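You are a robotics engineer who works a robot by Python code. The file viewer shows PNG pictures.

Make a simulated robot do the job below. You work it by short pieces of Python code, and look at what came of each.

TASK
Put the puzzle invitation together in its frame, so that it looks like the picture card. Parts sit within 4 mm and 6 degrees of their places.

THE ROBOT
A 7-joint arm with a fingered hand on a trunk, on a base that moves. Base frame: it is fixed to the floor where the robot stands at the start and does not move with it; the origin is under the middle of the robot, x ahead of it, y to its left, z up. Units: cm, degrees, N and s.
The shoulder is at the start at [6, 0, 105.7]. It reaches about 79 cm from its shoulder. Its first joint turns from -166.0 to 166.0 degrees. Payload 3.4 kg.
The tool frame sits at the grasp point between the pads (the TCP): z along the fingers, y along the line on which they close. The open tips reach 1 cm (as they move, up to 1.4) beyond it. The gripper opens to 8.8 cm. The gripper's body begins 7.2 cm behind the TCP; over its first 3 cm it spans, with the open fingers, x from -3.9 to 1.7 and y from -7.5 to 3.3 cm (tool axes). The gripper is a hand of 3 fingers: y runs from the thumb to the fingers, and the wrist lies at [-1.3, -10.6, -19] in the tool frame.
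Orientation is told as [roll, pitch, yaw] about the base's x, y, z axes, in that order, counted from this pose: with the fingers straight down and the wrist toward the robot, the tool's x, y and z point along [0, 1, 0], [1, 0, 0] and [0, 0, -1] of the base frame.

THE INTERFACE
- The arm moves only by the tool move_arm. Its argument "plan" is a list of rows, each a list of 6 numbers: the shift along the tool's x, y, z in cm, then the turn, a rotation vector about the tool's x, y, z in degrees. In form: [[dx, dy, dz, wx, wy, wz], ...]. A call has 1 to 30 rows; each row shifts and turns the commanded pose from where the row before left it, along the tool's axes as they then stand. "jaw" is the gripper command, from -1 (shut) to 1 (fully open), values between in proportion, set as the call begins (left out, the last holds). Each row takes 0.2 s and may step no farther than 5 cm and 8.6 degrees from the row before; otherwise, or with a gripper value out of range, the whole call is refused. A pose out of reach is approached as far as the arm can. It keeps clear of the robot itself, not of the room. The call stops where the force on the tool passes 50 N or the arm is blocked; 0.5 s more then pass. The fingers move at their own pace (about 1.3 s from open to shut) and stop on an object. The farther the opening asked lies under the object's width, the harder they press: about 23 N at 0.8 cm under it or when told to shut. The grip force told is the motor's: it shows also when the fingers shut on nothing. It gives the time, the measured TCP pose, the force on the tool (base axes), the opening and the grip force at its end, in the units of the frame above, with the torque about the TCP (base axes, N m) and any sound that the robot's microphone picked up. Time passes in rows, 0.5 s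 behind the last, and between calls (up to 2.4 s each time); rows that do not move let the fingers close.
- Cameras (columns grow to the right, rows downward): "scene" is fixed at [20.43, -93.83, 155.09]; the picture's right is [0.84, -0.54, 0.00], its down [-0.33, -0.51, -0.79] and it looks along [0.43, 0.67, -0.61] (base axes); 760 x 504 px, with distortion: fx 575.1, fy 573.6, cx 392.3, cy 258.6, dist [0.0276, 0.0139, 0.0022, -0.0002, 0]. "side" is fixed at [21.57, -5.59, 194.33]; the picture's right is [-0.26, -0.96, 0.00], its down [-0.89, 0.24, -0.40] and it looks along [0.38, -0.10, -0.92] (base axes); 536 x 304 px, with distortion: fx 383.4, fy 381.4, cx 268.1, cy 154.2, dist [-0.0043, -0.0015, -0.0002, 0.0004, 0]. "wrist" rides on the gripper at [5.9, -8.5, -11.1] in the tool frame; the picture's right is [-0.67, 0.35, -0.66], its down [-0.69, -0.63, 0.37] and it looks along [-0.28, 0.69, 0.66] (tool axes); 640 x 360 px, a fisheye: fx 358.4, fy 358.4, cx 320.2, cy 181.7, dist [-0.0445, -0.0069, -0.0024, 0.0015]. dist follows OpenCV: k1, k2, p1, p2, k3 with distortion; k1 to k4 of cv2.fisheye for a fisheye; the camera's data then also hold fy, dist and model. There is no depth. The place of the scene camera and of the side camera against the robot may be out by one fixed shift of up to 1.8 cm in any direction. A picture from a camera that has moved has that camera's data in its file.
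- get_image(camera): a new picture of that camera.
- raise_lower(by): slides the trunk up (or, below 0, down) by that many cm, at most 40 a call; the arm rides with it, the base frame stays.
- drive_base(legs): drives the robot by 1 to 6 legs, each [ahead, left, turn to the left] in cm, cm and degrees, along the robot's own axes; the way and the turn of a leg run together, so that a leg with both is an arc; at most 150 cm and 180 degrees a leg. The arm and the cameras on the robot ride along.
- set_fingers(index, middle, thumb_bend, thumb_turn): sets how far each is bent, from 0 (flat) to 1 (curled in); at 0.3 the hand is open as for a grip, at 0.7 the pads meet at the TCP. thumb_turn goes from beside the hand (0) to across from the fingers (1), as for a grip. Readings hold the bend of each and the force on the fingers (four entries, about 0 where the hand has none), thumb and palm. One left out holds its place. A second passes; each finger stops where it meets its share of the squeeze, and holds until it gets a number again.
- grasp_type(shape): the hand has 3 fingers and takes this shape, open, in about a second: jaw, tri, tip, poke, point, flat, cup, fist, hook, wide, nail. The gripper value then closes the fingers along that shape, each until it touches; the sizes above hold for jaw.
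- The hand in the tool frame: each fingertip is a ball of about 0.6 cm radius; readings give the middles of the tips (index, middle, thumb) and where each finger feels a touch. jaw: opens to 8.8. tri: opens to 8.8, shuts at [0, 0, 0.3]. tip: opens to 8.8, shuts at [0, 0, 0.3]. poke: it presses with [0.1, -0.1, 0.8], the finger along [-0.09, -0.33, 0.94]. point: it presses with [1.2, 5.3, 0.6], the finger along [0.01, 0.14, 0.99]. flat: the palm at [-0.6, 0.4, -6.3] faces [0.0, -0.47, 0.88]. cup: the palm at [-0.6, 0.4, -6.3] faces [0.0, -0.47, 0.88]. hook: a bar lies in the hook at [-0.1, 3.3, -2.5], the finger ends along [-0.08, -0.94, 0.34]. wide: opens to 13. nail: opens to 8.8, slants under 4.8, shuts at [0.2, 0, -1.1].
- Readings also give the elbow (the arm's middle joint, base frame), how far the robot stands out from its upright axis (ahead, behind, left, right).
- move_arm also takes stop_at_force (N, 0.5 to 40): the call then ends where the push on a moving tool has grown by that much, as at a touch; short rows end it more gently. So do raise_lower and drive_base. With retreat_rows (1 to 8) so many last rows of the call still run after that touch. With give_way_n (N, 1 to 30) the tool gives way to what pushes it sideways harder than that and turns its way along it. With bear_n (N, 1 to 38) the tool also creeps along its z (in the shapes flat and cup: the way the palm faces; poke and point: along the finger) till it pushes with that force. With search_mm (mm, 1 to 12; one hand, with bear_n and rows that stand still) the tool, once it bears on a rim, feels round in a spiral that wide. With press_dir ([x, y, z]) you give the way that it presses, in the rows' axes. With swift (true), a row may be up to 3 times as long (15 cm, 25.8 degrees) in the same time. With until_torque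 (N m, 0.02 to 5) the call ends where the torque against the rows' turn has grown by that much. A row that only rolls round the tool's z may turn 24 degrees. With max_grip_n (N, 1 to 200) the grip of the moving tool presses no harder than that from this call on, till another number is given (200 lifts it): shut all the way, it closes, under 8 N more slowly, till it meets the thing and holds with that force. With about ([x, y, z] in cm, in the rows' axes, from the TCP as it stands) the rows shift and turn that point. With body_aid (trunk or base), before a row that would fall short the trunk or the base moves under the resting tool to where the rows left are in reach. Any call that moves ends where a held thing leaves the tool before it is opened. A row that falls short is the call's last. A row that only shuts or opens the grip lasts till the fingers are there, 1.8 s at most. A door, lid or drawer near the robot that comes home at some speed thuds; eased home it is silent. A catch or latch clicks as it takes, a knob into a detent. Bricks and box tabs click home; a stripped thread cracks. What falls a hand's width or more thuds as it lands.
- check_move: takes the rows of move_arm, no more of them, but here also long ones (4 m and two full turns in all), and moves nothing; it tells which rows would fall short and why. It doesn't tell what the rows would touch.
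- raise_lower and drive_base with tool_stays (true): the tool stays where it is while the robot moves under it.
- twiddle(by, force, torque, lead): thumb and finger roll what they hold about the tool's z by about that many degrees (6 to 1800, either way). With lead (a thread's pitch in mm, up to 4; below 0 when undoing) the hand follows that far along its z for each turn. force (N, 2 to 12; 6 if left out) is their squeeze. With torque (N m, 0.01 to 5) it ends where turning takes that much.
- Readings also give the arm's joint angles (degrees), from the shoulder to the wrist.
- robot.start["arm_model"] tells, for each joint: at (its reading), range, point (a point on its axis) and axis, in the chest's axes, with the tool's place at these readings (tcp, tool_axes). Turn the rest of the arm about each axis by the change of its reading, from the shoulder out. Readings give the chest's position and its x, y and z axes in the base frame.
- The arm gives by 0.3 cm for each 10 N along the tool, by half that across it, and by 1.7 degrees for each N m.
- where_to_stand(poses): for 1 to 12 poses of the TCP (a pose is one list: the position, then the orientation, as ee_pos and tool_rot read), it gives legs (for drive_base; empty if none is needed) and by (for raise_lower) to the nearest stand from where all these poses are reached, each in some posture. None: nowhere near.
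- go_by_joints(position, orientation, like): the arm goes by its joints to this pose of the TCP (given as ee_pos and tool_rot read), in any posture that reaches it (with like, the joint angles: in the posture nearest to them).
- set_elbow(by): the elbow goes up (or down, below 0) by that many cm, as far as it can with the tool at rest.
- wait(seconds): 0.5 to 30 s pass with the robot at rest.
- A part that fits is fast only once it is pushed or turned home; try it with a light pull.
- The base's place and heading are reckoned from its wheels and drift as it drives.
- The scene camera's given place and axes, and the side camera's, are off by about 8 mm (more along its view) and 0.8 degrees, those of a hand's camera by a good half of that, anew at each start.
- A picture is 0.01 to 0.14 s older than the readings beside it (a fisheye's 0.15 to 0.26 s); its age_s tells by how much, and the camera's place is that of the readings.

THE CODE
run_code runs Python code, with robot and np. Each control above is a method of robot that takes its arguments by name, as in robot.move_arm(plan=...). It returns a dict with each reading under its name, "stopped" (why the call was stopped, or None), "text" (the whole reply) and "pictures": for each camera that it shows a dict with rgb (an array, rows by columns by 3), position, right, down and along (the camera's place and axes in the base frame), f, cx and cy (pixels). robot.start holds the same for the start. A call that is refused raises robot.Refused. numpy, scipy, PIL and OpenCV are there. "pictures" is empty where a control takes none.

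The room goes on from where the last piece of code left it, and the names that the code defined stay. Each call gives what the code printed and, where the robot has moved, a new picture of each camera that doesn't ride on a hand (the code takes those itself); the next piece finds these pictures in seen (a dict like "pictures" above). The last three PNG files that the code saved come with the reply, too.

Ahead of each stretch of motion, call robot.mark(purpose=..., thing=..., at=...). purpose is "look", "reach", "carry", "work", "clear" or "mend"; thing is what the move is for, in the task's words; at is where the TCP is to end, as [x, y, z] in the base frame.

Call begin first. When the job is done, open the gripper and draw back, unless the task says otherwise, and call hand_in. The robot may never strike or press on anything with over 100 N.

Request:
begin()

```text
The code runs in /workdir/runs/start0.
time: 0.0
ee_pos: [22.57, -30.6, 115.21]
tool_rot: [0.0, 0.0, 0.0]
force: [0.0, 0.1, 1.1]
ft_torque: [0.0, -0.01, 0.01]
width: 8.75
grip_force: 0.1
shape: jaw
bend: [0.3, 0.3, 0.3, 0.97]
finger forces: [0.0, 0.0, 0.0, 0.0, 0.0, 0.0]
fingertips: [[0.44, 4.92, 0.21], [-0.91, 5.0, 0.27], [0.04, -4.94, 0.15]]
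joint angles: [16.6, -8.9, -56.4, 96.6, 28.5, 78.3, -76.8]
elbow: [3.03, -2.34, 131.61]
trunk travel left (down, up): [-53.0, 6.0]
robot x, y, heading: [-0.01, 0.0, 0.1]
stands out: [28.9, 24.5, 23.9, 36.2]
chest position: [-0.03, 0.04, 105.67]
chest axes: [[1.0, 0.0, 0.0009], [0.0, 1.0, -0.0001], [-0.0009, 0.0001, 1.0]]
at 0 s; pictures: scene, side
```

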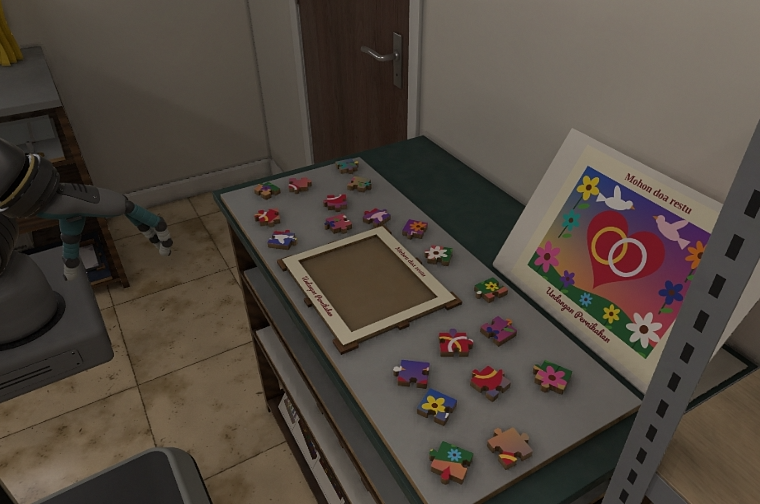

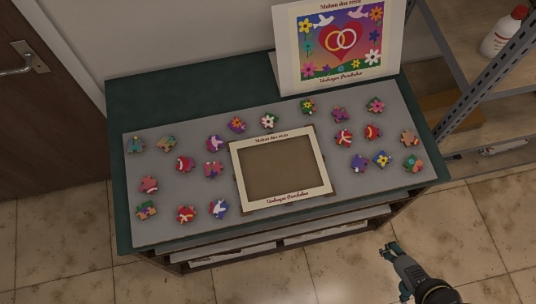

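```python
import cv2, json
from PIL import Image
s=robot.start
for k,v in s.items():
    if k not in('pictures','text'): print(k, v)
for c,p in s['pictures'].items():
    print(c,{k:v for k,v in p.items() if k!='rgb'}, p['rgb'].shape)
def up(img,box,k,name,gain=1.0):
    x0,y0,x1,y1=box
    a=img[y0:y1,x0:x1]
    a=cv2.resize(a,None,fx=k,fy=k,interpolation=cv2.INTER_CUBIC)
    a=np.clip(a.astype(float)*gain,0,255).astype(np.uint8)
    Image.fromarray(a).save(name)
up(s['pictures']['scene']['rgb'],(200,130,680,504),3,'a.png',1.6)
up(s['pictures']['side']['rgb'],(100,0,460,270),4,'b.png',1.5)
up(s['pictures']['scene']['rgb'],(490,120,760,400),4,'c.png',1.6)
```

```text
stopped None
time 0.0
ee_pos [22.57, -30.6, 115.21]
tool_rot [0.0, 0.0, 0.0]
force [0.0, 0.1, 1.1]
ft_torque [0.0, -0.01, 0.01]
width 8.75
grip_force 0.1
shape jaw
bend [0.3, 0.3, 0.3, 0.97]
finger forces [0.0, 0.0, 0.0, 0.0, 0.0, 0.0]
fingertips [[0.44, 4.92, 0.21], [-0.91, 5.0, 0.27], [0.04, -4.94, 0.15]]
joint angles [16.6, -8.9, -56.4, 96.6, 28.5, 78.3, -76.8]
elbow [3.03, -2.34, 131.61]
trunk travel left (down, up) [-53.0, 6.0]
robot x, y, heading [-0.01, 0.0, 0.1]
stands out [28.9, 24.5, 23.9, 36.2]
chest position [-0.03, 0.04, 105.67]
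chest axes [[1.0, 0.0, 0.0009], [0.0, 1.0, -0.0001], [-0.0009, 0.0001, 1.0]]
arm_model {'at': [16.6, -8.9, -56.44, 96.57, 28.47, 78.3, -76.84], 'range': [[-164.0, 164.0], [-84.0, 118.0], [-147.0, 147.0], [2.0, 147.0], [-164.0, 164.0], [-115.0, 115.0], [-172.0, 172.0]], 'point': [[6.08, -0.01, -15.32], [6.09, -0.01, 0.03], [4.94, 0.33, 7.75], [3.23, -2.13, 26.05], [5.83, -11.84, 29.16], [12.17, -31.97, 28.56], [16.38, -31.97, 22.96]], 'axis': [[-0.0009, 0.0001, -1.0], [0.2856, 0.9583, -0.0001], [-0.1474, 0.0441, 0.9881], [0.947, 0.2945, 0.1282], [0.3004, -0.9534, -0.0285], [0.7782, 0.2277, 0.5852], [0.6009, 0.0005, -0.7993]], 'slides': [False, False, False, False, False, False, False], 'tcp': [22.74, -30.69, 9.57], 'tool_axes': [[-0.0004, 1.0, 0.0003], [1.0, 0.0004, -0.0011], [-0.0011, 0.0003, -1.0]]}
scene {'position': array([ 20.43, -93.83, 155.09]), 'right': array([ 0.8435, -0.5371,  0.    ]), 'down': array([-0.3262, -0.5123, -0.7945]), 'along': array([ 0.4267,  0.6702, -0.6073]), 'f': 575.1, 'cx': 392.3, 'cy': 258.6, 'fy': 573.6, 'dist': array([ 0.0276,  0.0139,  0.0022, -0.0002,  0.    ]), 'model': 'radial', 'age_s': 0.098} (504, 760, 3)
wrist {'position': array([ 14.09, -24.82, 126.46]), 'right': array([ 0.3469, -0.6708,  0.6555]), 'down': array([-0.6305, -0.6842, -0.3664]), 'along': array([ 0.6943, -0.2861, -0.6603]), 'f': 358.4, 'cx': 320.2, 'cy': 181.7, 'fy': 358.4, 'dist': array([-0.0445, -0.0069, -0.0024,  0.0015]), 'model': 'fisheye', 'age_s': 0.202} (360, 640, 3)
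side {'position': array([ 21.57,  -5.59, 194.33]), 'right': array([-0.2634, -0.9647,  0.    ]), 'down': array([-0.885 ,  0.2416, -0.3981]), 'along': array([ 0.384 , -0.1049, -0.9174]), 'f': 383.4, 'cx': 268.1, 'cy': 154.2, 'fy': 381.4, 'dist': array([-0.0043, -0.0015, -0.0002,  0.0004,  0.    ]), 'model': 'radial', 'age_s': 0.108} (304, 536, 3)
at 0 s; pictures: a.png, b.png, c.png
```

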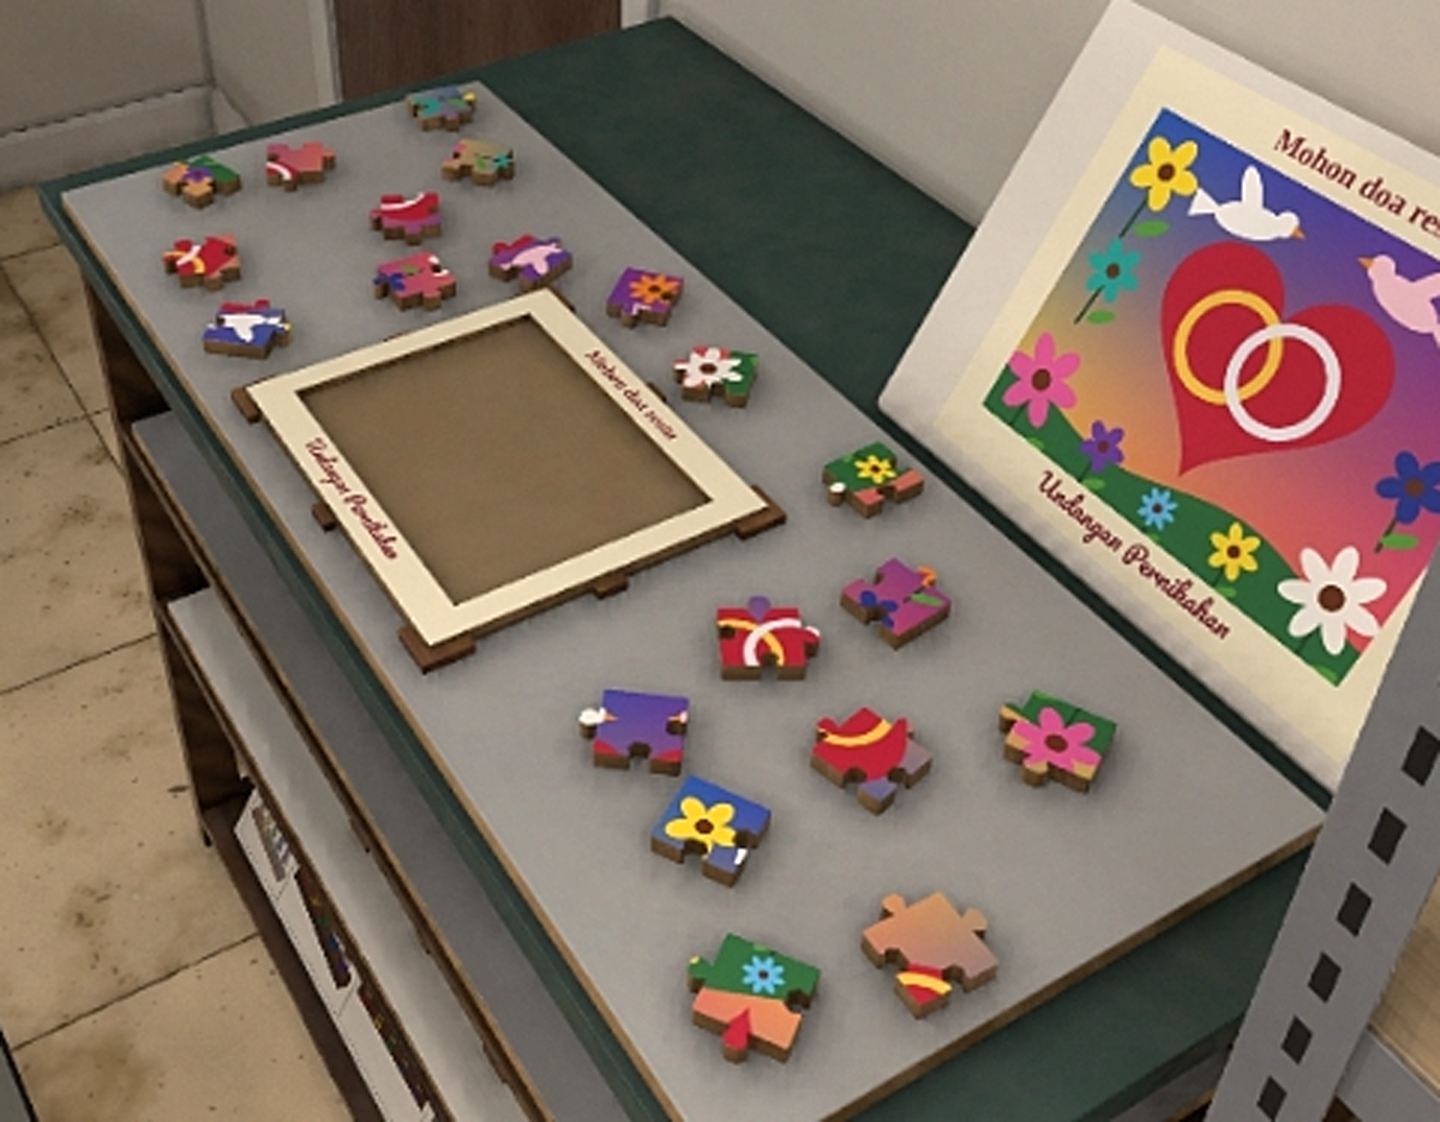

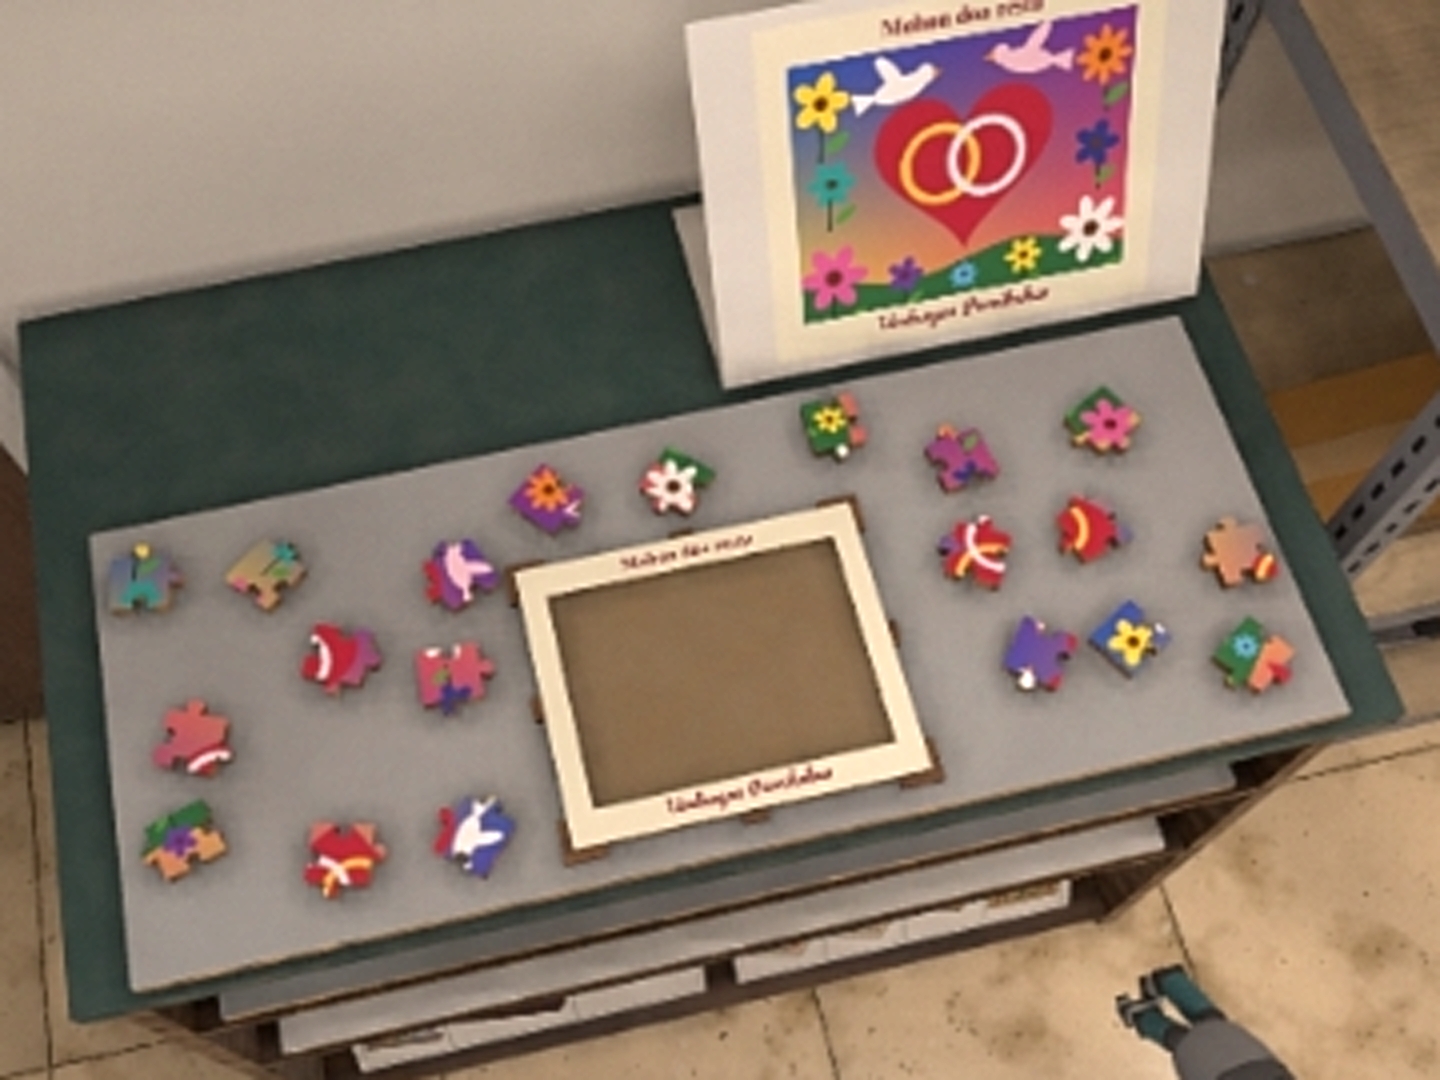

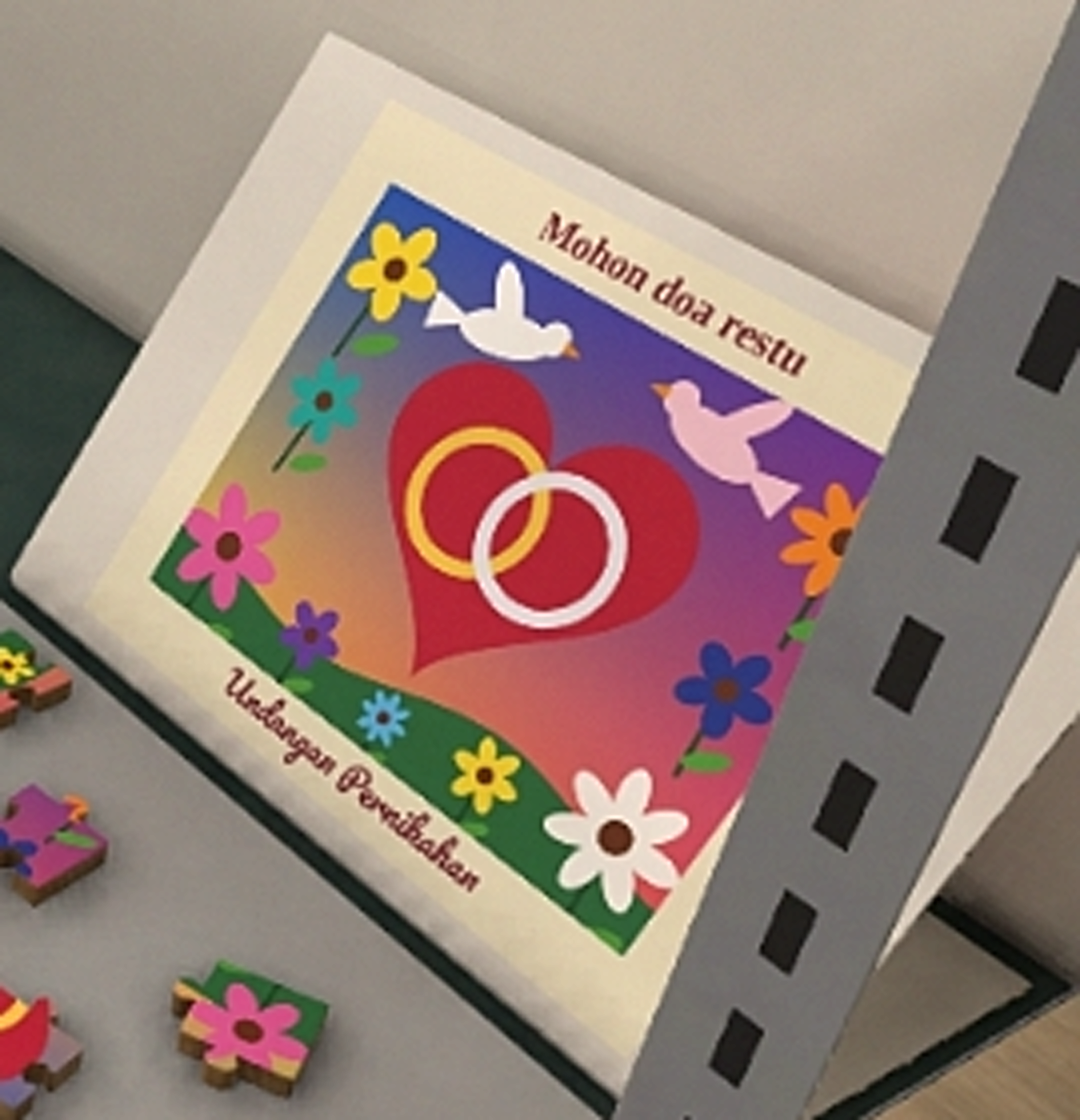

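```python
import time
def grab(cam,n=1):
    ims=[]
    for i in range(n):
        r=robot.get_image(camera=cam)
        p=r['pictures'][cam]; ims.append(p['rgb'].astype(np.float32))
    p=dict(p); p['rgb']=np.mean(ims,0)
    return p
t=time.time()
SC0=grab('scene',8); SD0=grab('side',8); W0=grab('wrist',2)
print(time.time()-t)
r=robot.get_image(camera='side'); print(r['text'])
Image.fromarray(np.clip(W0['rgb'],0,255).astype(np.uint8)).resize((1280,720),Image.BICUBIC).save('w.png')
print(np.abs(SC0['rgb']-s['pictures']['scene']['rgb']).mean())
```

```text
18.0714373588562
taken
0.6467589
at 0 s; pictures: w.png
```

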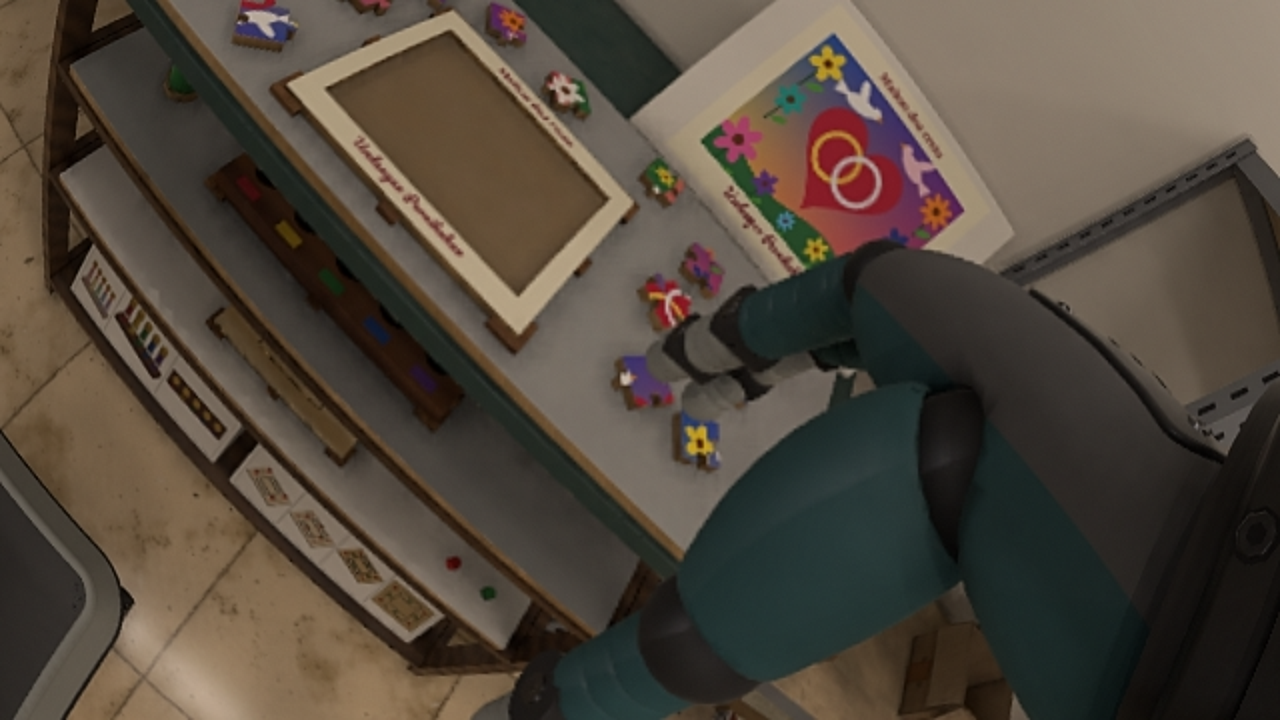

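```python
from scipy.spatial.transform import Rotation as Rot
from scipy.optimize import least_squares
from scipy import ndimage as ndi
def camR(p): 
    R=np.stack([p['right'],p['down'],p['along']],1).astype(float)
    u,_,vt=np.linalg.svd(R); return u@vt
def mkcam(p):
    return dict(R=camR(p),t=np.array(p['position'],float),f=p['f'],fy=p['fy'],cx=p['cx'],cy=p['cy'],dist=np.array(p['dist']),model=p['model'])
def proj(c,P):
    P=np.asarray(P,float); sh=P.shape[:-1]; Q=(P.reshape(-1,3)-c['t'])@c['R']
    d=c['dist']
    if c['model']=='fisheye':
        r=np.hypot(Q[:,0],Q[:,1])+1e-12; th=np.arctan2(r,Q[:,2]); t2=th*th
        td=th*(1+d[0]*t2+d[1]*t2**2+d[2]*t2**3+d[3]*t2**4)
        x=Q[:,0]/r*td;y=Q[:,1]/r*td
    else:
        a=Q[:,0]/Q[:,2];b=Q[:,1]/Q[:,2];r2=a*a+b*b
        k=1+d[0]*r2+d[1]*r2**2+d[4]*r2**3
        x=a*k+2*d[2]*a*b+d[3]*(r2+2*a*a); y=b*k+d[2]*(r2+2*b*b)+2*d[3]*a*b
    return np.stack([x*c['f']+c['cx'],y*c['fy']+c['cy']],1).reshape(sh+(2,))
def ray(c,uv):
    uv=np.asarray(uv,float); sh=uv.shape[:-1]; uv=uv.reshape(-1,2)
    x=(uv[:,0]-c['cx'])/c['f'];y=(uv[:,1]-c['cy'])/c['fy']; d=c['dist']
    if c['model']=='fisheye':
        td=np.hypot(x,y)+1e-12; th=td.copy()
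        for i in range(15):
            t2=th*th; th=td/(1+d[0]*t2+d[1]*t2**2+d[2]*t2**3+d[3]*t2**4)
        v=np.stack([x/td*np.sin(th),y/td*np.sin(th),np.cos(th)],1)
    else:
        a=x.copy();b=y.copy()
        for i in range(15):
            r2=a*a+b*b;k=1+d[0]*r2+d[1]*r2**2+d[4]*r2**3
            a,b=(x-2*d[2]*a*b-d[3]*(r2+2*a*a))/k,(y-d[2]*(r2+2*b*b)-2*d[3]*a*b)/k
        v=np.stack([a,b,np.ones_like(a)],1); v/=np.linalg.norm(v,axis=1)[:,None]
    return (v@c['R'].T).reshape(sh+(3,))
def onz(c,uv,z):
    v=ray(c,uv); return c['t']+v*((z-c['t'][2])/v[...,2])[...,None]
def tri(obs):
    A=np.zeros((3,3));b=np.zeros(3)
    for c,uv in obs:
        v=ray(c,uv);M=np.eye(3)-np.outer(v,v);A+=M;b+=M@c['t']
    P=np.linalg.solve(A,b)
    return P,[np.round(proj(c,P)-uv,1) for c,uv in obs]
cS,cD,cW=mkcam(SC0),mkcam(SD0),mkcam(W0)
inS=[(200+298/3,130+391/3),(200+532/3,130+313/3),(200+714/3,130+500/3),(200+454/3,130+606/3)]
inD=[(100+594/4,807/4),(100+548/4,597/4),(100+833/4,537/4),(100+895/4,741/4)]
inW=[(326/2,89/2),(450/2,27/2),(612/2,203/2),(519/2,296/2)]
for a,b,c in zip(inS,inD,inW):
    a,b,c=[np.array(x)-.5 for x in(a,b,c)]
    print(tri([(cS,a),(cD,b)]),tri([(cS,a),(cD,b),(cW,c)]))
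def save(a,name,gain=1.0,k=1):
    a=np.clip(np.asarray(a,np.float32)*gain,0,255).astype(np.uint8)
    if k!=1:a=cv2.resize(a,None,fx=k,fy=k,interpolation=cv2.INTER_CUBIC)
    Image.fromarray(a).save(name)
```

```text
(array([53.47747402, -8.27750427, 86.26915358]), [array([ 1.6, -0.8]), array([0.1, 1.2])]) (array([53.44416045, -7.7973393 , 85.89431236]), [array([ 0.6, -0.5]), array([-1.4,  2.1]), array([3.6, 1. ])])
(array([70.87556326, -8.95492908, 86.33783723]), [array([ 1. , -0.6]), array([0. , 0.8])]) (array([70.97286032, -8.36652305, 85.92834222]), [array([-0.1, -0.5]), array([-1.8,  1.5]), array([3.2, 1.7])])
(array([ 69.99631462, -31.7358988 ,  86.28806925]), [array([ 1.4, -0.9]), array([0. , 0.9])]) (array([ 70.05261951, -31.66677384,  85.89285768]), [array([1.3, 0.5]), array([-0.4,  1.4]), array([ 1.3, -1. ])])
(array([ 52.5027189 , -31.06570485,  86.12548774]), [array([ 2.2, -1.2]), array([0.2, 1.4])]) (array([ 52.56049541, -30.82749643,  85.80579189]), [array([ 1.9, -0.9]), array([-0.8,  1.8]), array([1.9, 0.6])])
at 0 s; pictures: none, as the robot has not moved
```

```python
def ortho(img,c,z,x0,x1,y0,y1,ppc,interp=cv2.INTER_CUBIC):
    # up = +x, right = -y
    xs=x1-(np.arange(int(round((x1-x0)*ppc)))+.5)/ppc; ys=y1-(np.arange(int(round((y1-y0)*ppc)))+.5)/ppc
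    X,Y=np.meshgrid(xs,ys,indexing='ij')
    uv=proj(c,np.stack([X,Y,np.full_like(X,z)],-1)).astype(np.float32)
    return cv2.remap(np.asarray(img,np.float32),uv[...,0],uv[...,1],interp)
def grid(a,x0,x1,y0,y1,ppc,step=5):
    a=np.clip(a,0,255).astype(np.uint8).copy()
    for x in np.arange(np.ceil(x0/step)*step,x1,step):
        r=int((x1-x)*ppc); cv2.line(a,(0,r),(12,r),(255,255,0),1); cv2.putText(a,'%g'%x,(14,r+4),0,.4,(255,255,0),1)
    for y in np.arange(np.ceil(y0/step)*step,y1,step):
        r=int((y1-y)*ppc); cv2.line(a,(r,0),(r,12),(255,255,0),1); cv2.putText(a,'%g'%y,(r-10,24),0,.4,(255,255,0),1)
    return a
B=(40,95,-72,30)
save(grid(ortho(SC0['rgb'],cS,86.2,*B,18)*1.7,*B,18),'a.png')
save(grid(ortho(SD0['rgb'],cD,86.2,*B,18)*1.5,*B,18),'b.png')
```

```text
at 0 s; pictures: a.png, b.png
```

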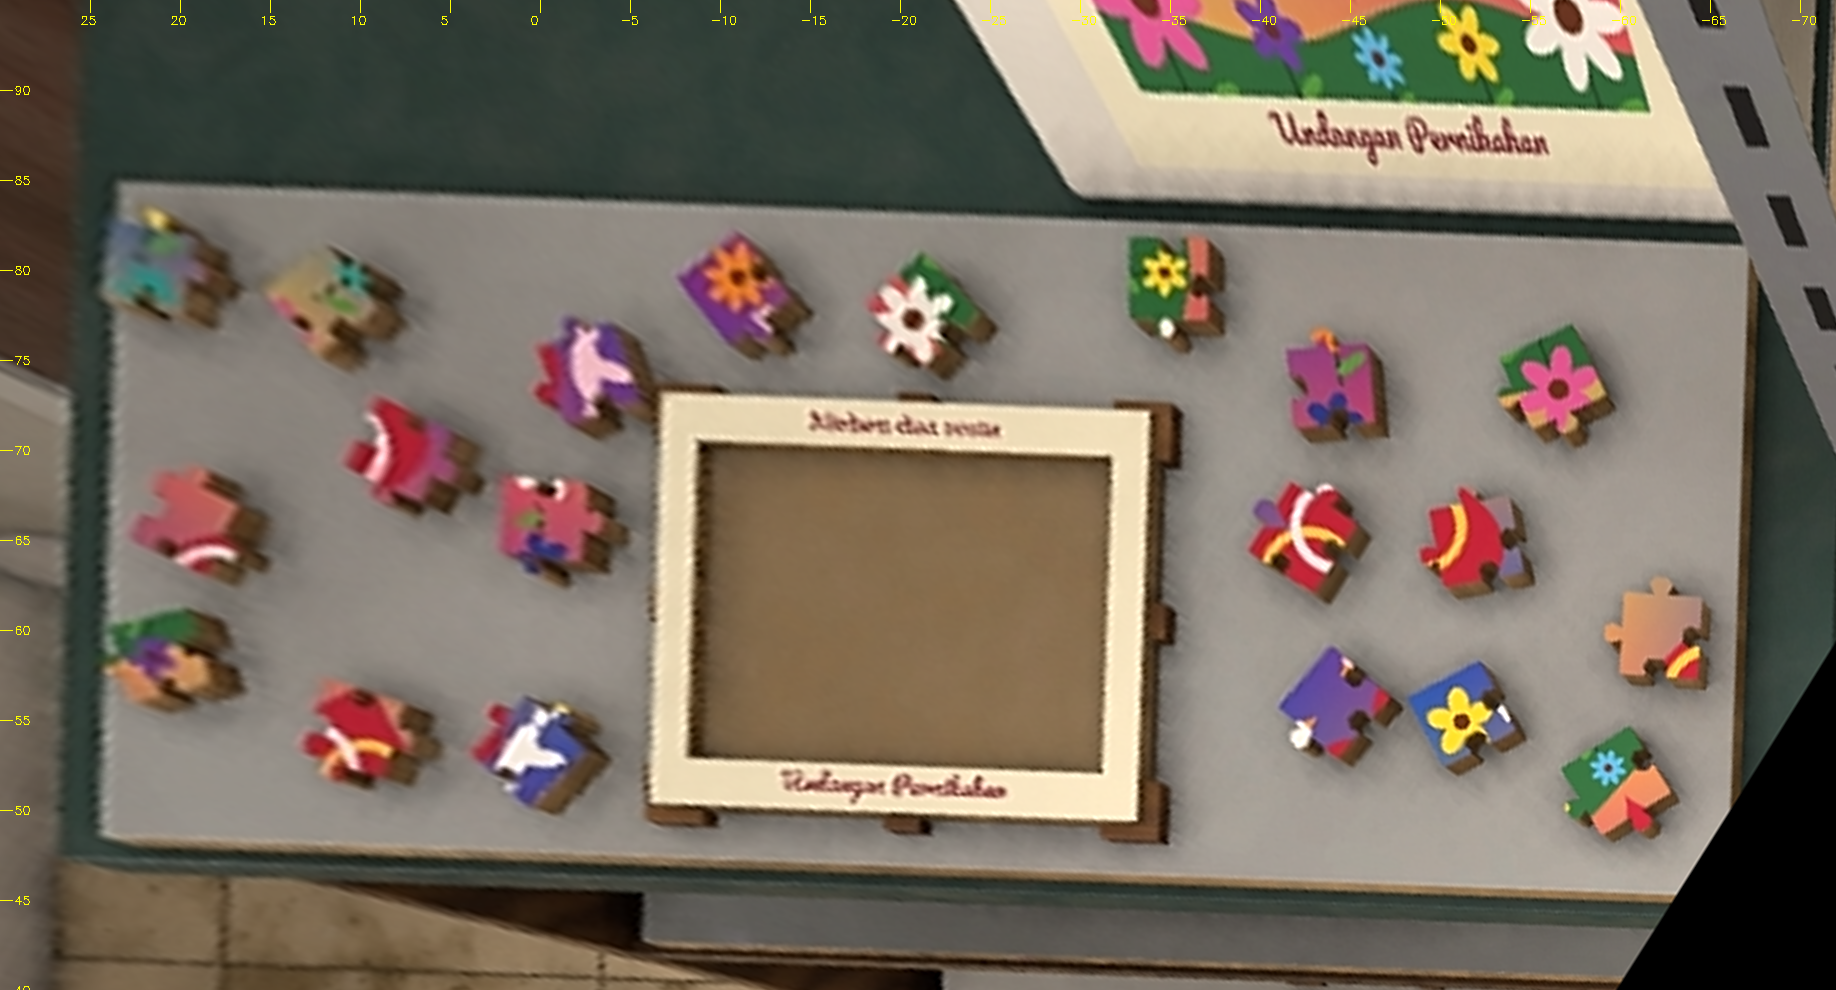

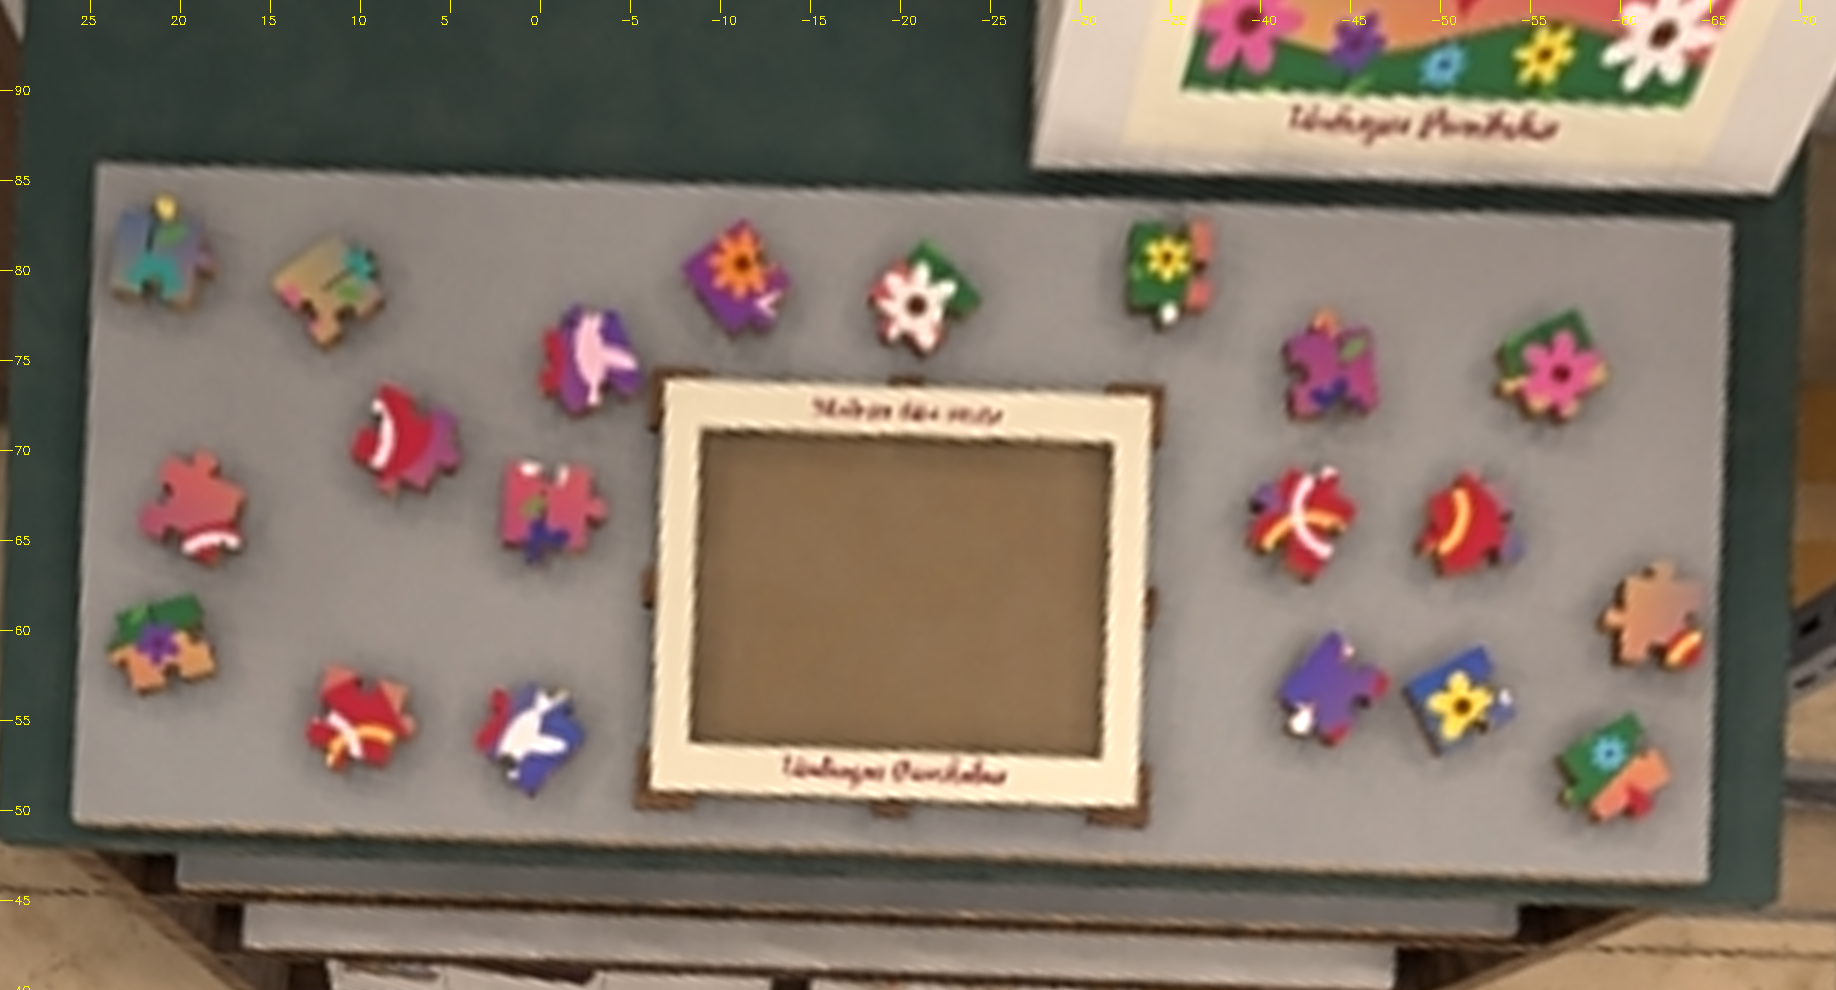

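```python
save(SC0['rgb'][305:495,385:585],'a.png',1.7,7)
# card corners
cardS=np.array([(490+390/4,120+182/4),(490+623/4,120+956/4),(490+150/4,120+578/4)])-.5
cardD=np.array([(100+787/4,68/4),(100+1139/4,4/4),(100+1123/4,262/4),(100+804/4,325/4)])-.5
TL=tri([(cS,cardS[0]),(cD,cardD[0])]);BR=tri([(cS,cardS[1]),(cD,cardD[2])]);BL=tri([(cS,cardS[2]),(cD,cardD[3])])
print(TL,BR,BL,np.linalg.norm(TL[0]-BL[0]),np.linalg.norm(BR[0]-BL[0]))
def undist(c,uv):
    v=ray(c,uv)@c['R']; return v[...,:2]/v[...,2:]
def redist(c,ab):
    v=np.concatenate([ab,np.ones(ab.shape[:-1]+(1,))],-1)@c['R'].T+c['t']; return proj(c,v)
Wc,Hc=1150,880
TRs=proj(cS,TL[0]+BR[0]-BL[0])+(cardS[0]-proj(cS,TL[0]))
def rect(img,c,quad,m=60):
    H=cv2.getPerspectiveTransform(np.float32([(0,0),(Wc,0),(Wc,Hc),(0,Hc)]),np.float32(undist(c,np.array(quad))))
    U,V=np.meshgrid(np.arange(-m,Wc+m)+.5,np.arange(-m,Hc+m)+.5)
    q=np.stack([U,V,np.ones_like(U)],-1)@H.T
    uv=redist(c,q[...,:2]/q[...,2:]).astype(np.float32)
    a=cv2.remap(img,uv[...,0],uv[...,1],cv2.INTER_CUBIC)
    return a
def lines(a,m=60):
    a=np.clip(a,0,255).astype(np.uint8).copy()
    for i in range(6): cv2.line(a,(m+i*Wc//5,m),(m+i*Wc//5,m+Hc),(0,0,0),1)
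    for i in range(5): cv2.line(a,(m,m+i*Hc//4),(m+Wc,m+i*Hc//4),(0,0,0),1)
    return a
save(lines(rect(SC0['rgb'],cS,[cardS[0],TRs,cardS[1],cardS[2]])*1.6),'b.png')
save(lines(rect(SD0['rgb'],cD,cardD)*1.4),'c.png')
```

```text
(array([ 98.95124799, -35.30645605, 106.37616739]), [array([ 1.6, -1.2]), array([-0.2,  1.2])]) (array([ 87.42185113, -62.55876023,  88.08469779]), [array([ 2. , -1.2]), array([-0.1,  1.1])]) (array([ 88.51024809, -34.91168273,  88.07609736]), [array([ 1.2, -0.8]), array([-0. ,  0.9])]) 21.072799718677327 27.668494287624267
at 0 s; pictures: a.png, b.png, c.png
```

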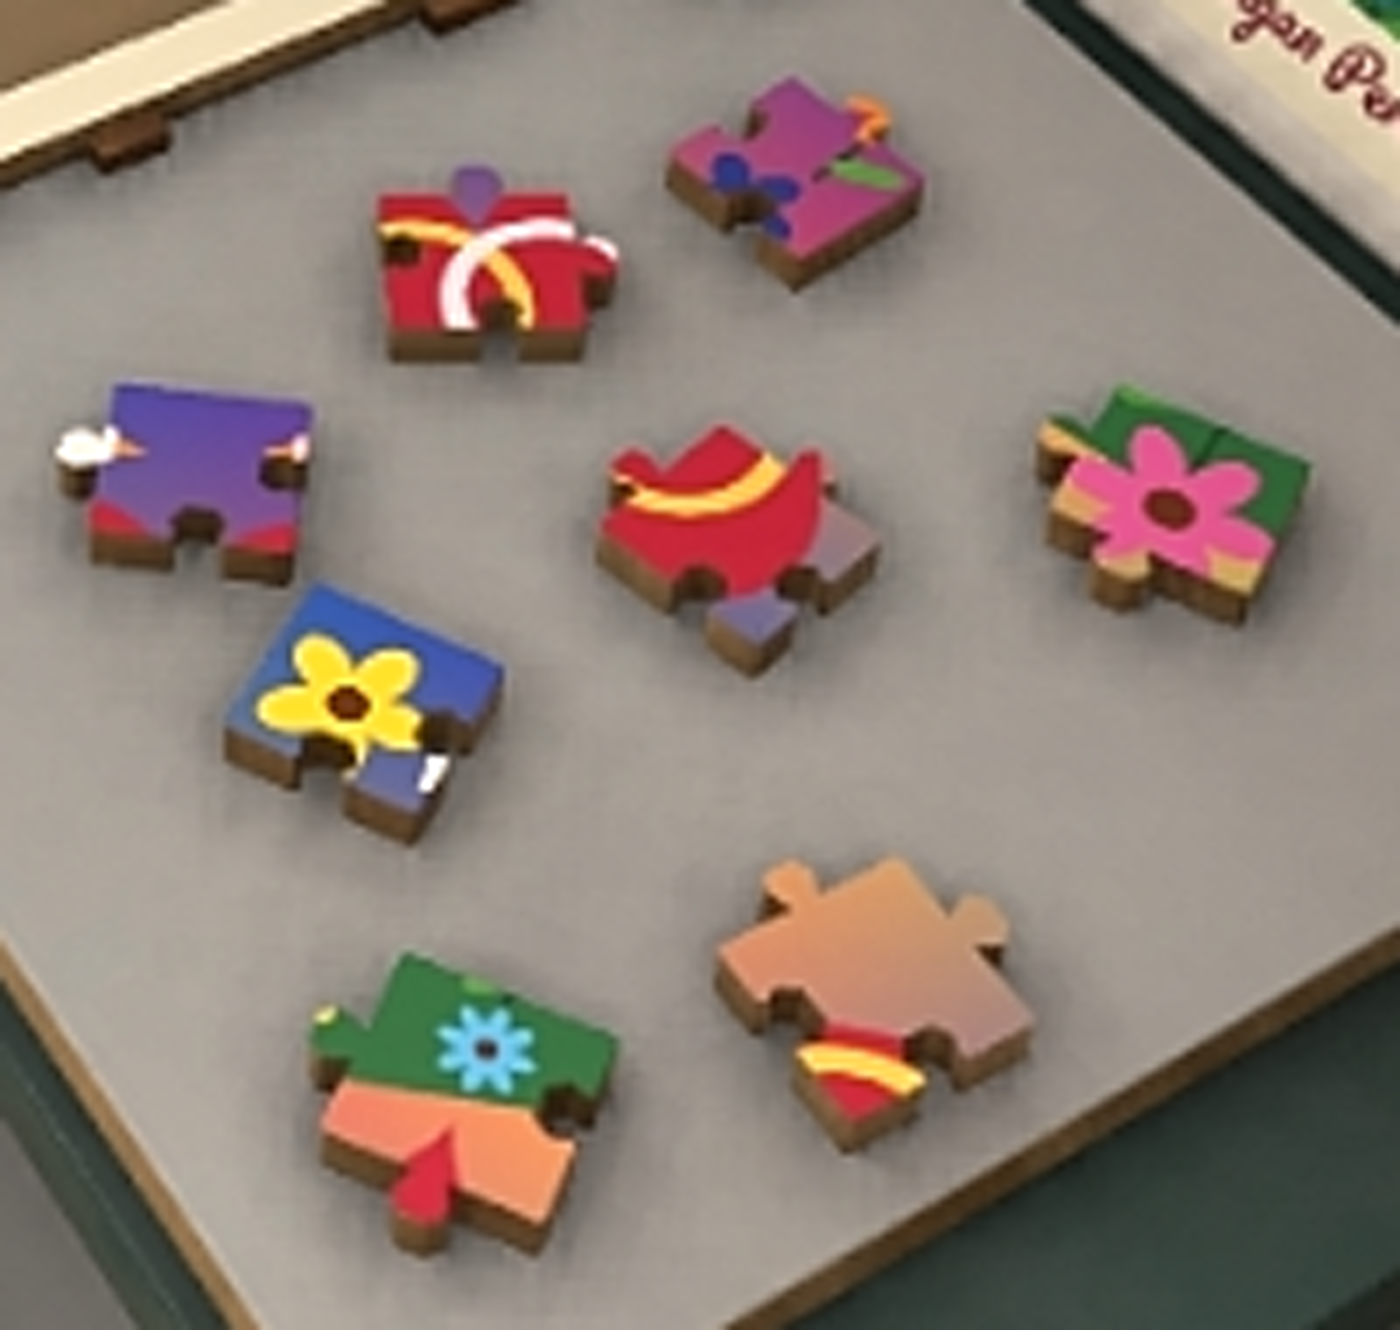

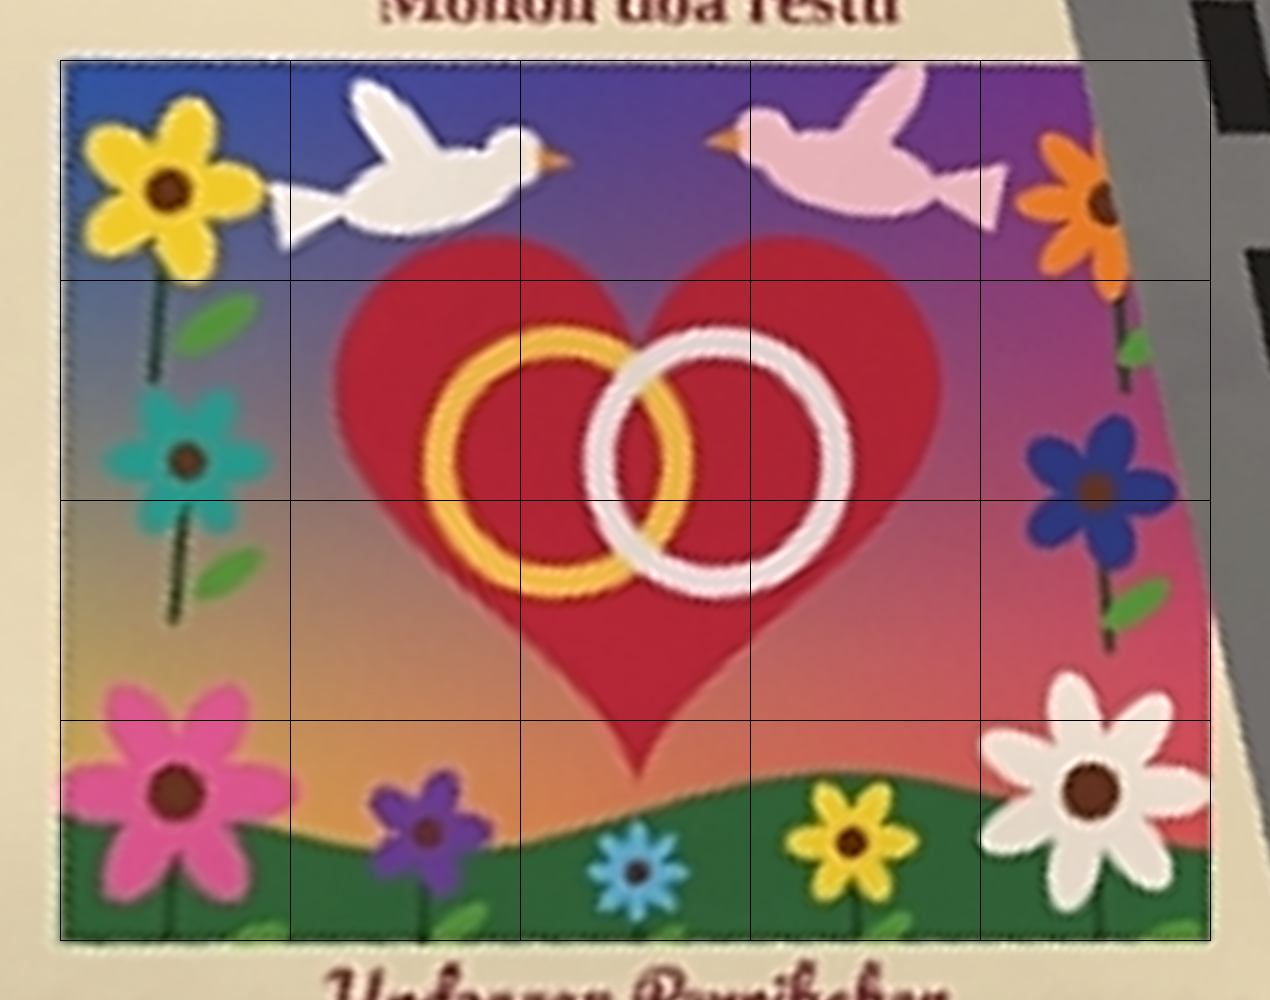

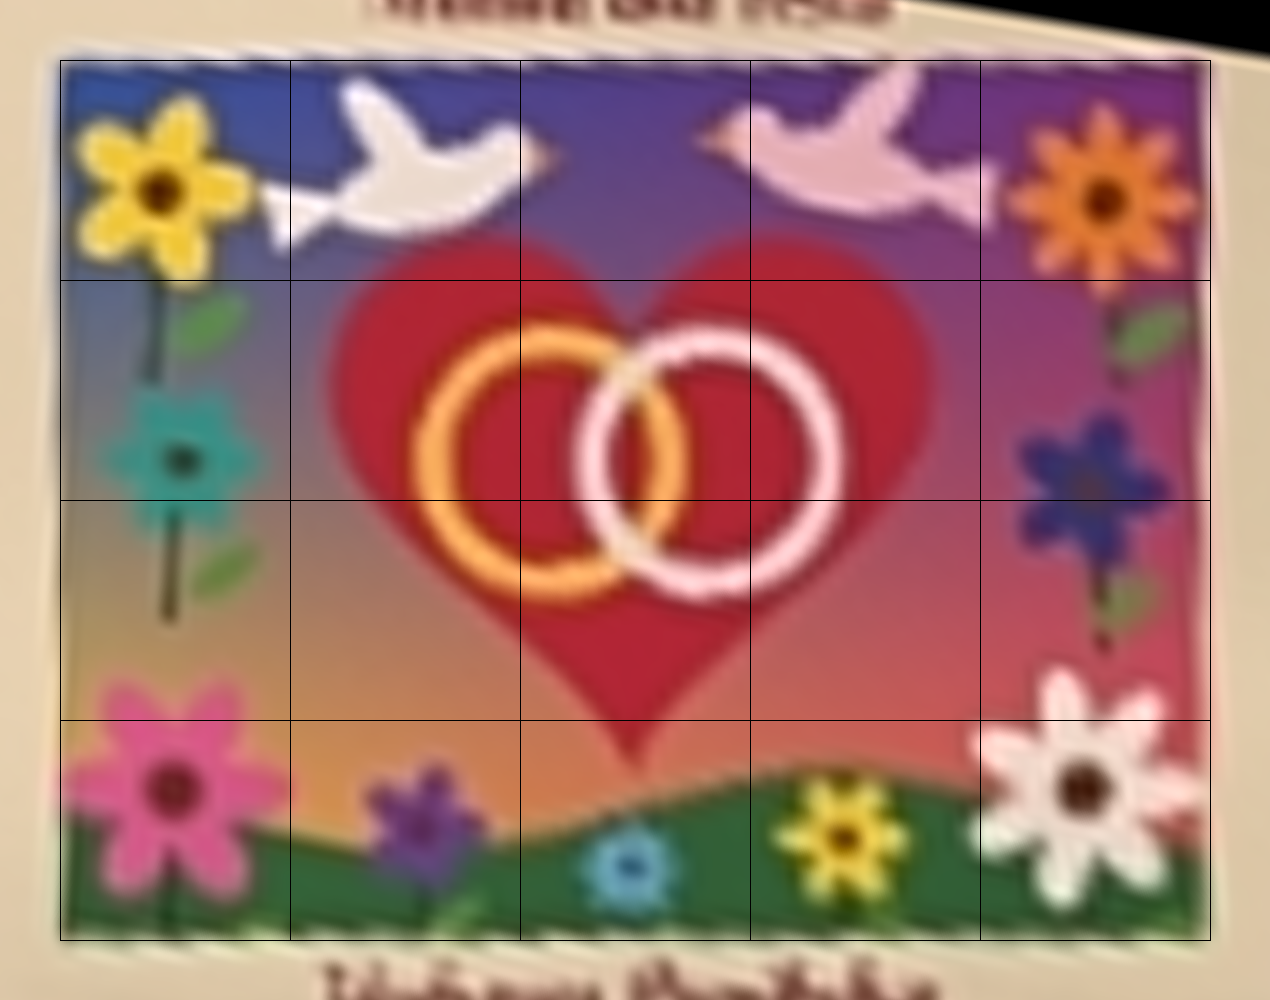

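```python
# reference picture (scene view, with the part behind the post from the side view)
m=60
A=rect(SC0['rgb'],cS,[cardS[0],TRs,cardS[1],cardS[2]]); Bc=rect(SD0['rgb'],cD,cardD)
U,V=np.meshgrid(np.arange(A.shape[1]),np.arange(A.shape[0]))
vis=(U<1070+V*0.215-15)&(U>70)&(V>70)&(V<930)&(U<1200)
wm=np.eye(2,3,dtype=np.float32)
g=lambda a:cv2.GaussianBlur(a[...,1].astype(np.float32),(0,0),4)
cc,wm=cv2.findTransformECC(g(Bc),g(A),wm,cv2.MOTION_AFFINE,(3,100,1e-6),vis.astype(np.uint8),1)
Bw=cv2.warpAffine(Bc,wm,(A.shape[1],A.shape[0]),borderMode=cv2.BORDER_REPLICATE)
M=np.linalg.lstsq(np.c_[Bw[vis],np.ones(vis.sum())],A[vis],rcond=None)[0]
Bw=Bw@M[:3]+M[3]
al=cv2.GaussianBlur((U<1070+V*0.215-25).astype(np.float32),(0,0),4)[...,None]
REF=(A*al+Bw*(1-al)).astype(np.float32)
print(cc,wm)
PW,PH=22.9/5,17.45/4
def cellc(k): return np.array([(1.5-k[0])*PH,(2-k[1])*PW])
def refsample(XY):
    u=(m+Wc/2-XY[...,1]/(5*PW)*Wc-.5+2).astype(np.float32); v=(m+Hc/2-XY[...,0]/(4*PH)*Hc-.5+1).astype(np.float32)
    return cv2.remap(REF,u,v,cv2.INTER_LINEAR)
px={(1,0):(160,260),(2,0):(328,285),(0,3):(590,358),(0,4):(738,278),(3,4):(922,297),(3,3):(1170,268),(1,4):(1332,372),(3,0):(1552,367),(1,3):(405,440),(2,4):(548,508),(2,3):(195,510),(3,1):(162,642),(2,2):(360,718),(0,1):(532,737),(1,2):(1302,522),(1,1):(1468,525),(2,1):(1655,618),(0,2):(1335,688),(0,0):(1458,700),(3,2):(1613,768)}
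def R2(a):
    a=np.radians(a);return np.array([[np.cos(a),-np.sin(a)],[np.sin(a),np.cos(a)]])
def patch(img,c,pose,z,L,interp=cv2.INTER_LINEAR):
    Q=L@R2(pose[2]).T+np.array(pose[:2])
    uv=proj(c,np.concatenate([Q,np.full(Q.shape[:-1]+(1,),z)],-1)).astype(np.float32)
    return cv2.remap(np.asarray(img,np.float32),uv[...,0],uv[...,1],interp)
def lgrid(h,n):
    a=h-(np.arange(n)+.5)*2*h/n
    return np.stack(np.meshgrid(a,a,indexing='ij'),-1)
L=lgrid(1.9,24)
mk=~(((abs(L[...,0])<.7)&(abs(L[...,1])>1.1))|((abs(L[...,1])<.7)&(abs(L[...,0])>1.1)))
from scipy.optimize import minimize
P0={}
for k,(a,b) in sorted(px.items()):
    T=cv2.GaussianBlur(refsample(L+cellc(k)),(0,0),.8)[mk]
    def cost(p,img=SD0['rgb'],c=cD):
        I=patch(img,c,p,86.2,L)[mk]
        gg=(I*T).sum(0)/(T*T).sum(0)
        return np.mean((I-T*np.clip(gg,.9,1.35))**2)
    x,y=95-b/18,30-a/18
    cand=sorted([(cost((x+dx,y+dy,t)),x+dx,y+dy,t) for t in range(-180,180,10) for dx in(-.3,0,.3) for dy in(-.3,0,.3)])
    p=np.array(cand[0][1:]); o=minimize(cost,p,method='Nelder-Mead',options=dict(initial_simplex=np.vstack([p,p+np.diag([.2,.2,4])])))
    P0[k]=o.x; print(k,np.round(o.x,2),round(o.fun))
def mosaic(img,c,poses,z,gain,off=(0,0,0),n=280):
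    Lb=lgrid(3.8,n)
    return np.vstack([np.hstack([patch(img,c,poses[(r,cc)]+off,z,Lb,cv2.INTER_CUBIC) for cc in range(5)]) for r in range(4)])*gain
save(mosaic(SD0['rgb'],cD,P0,86.2,1.5),'a.png')
save(mosaic(SC0['rgb'],cS,P0,86.2,1.7,(-.7,.1,0)),'b.png')
```

```text
0.9831396227996809 [[ 1.0021124e+00 -1.8544354e-03  6.8632135e+00]
 [ 1.6238049e-03  1.0018268e+00 -9.5554560e-01]]
(0, 0) [ 56.17 -51.23  26.89] 175
(0, 1) [  54.02    0.56 -133.01] 57
(0, 2) [ 56.91 -44.06  51.32] 20
(0, 3) [ 75.    -2.95 -70.99] 48
(0, 4) [ 79.69 -10.94 128.38] 75
(1, 0) [80.91 21.34 -9.19] 36
(1, 1) [  65.84  -52.17 -165.76] 50
(1, 2) [ 66.01 -42.38  58.02] 173
(1, 3) [ 70.66   7.55 -29.76] 59
(1, 4) [ 74.44 -44.05   6.32] 45
(2, 0) [ 78.93  11.78 -48.76] 56
(2, 1) [ 60.57 -62.39 -95.29] 25
(2, 2) [ 55.26  10.13 162.17] 87
(2, 3) [ 66.71  19.33 150.91] 32
(2, 4) [  66.85   -0.36 -185.28] 58
(3, 0) [  74.91  -56.4  -155.18] 69
(3, 1) [  59.34   20.83 -167.51] 35
(3, 2) [  52.45  -59.83 -148.6 ] 57
(3, 3) [ 80.35 -35.06 -92.41] 137
(3, 4) [ 78.63 -21.43 133.24] 78
at 0 s; pictures: a.png, b.png
```

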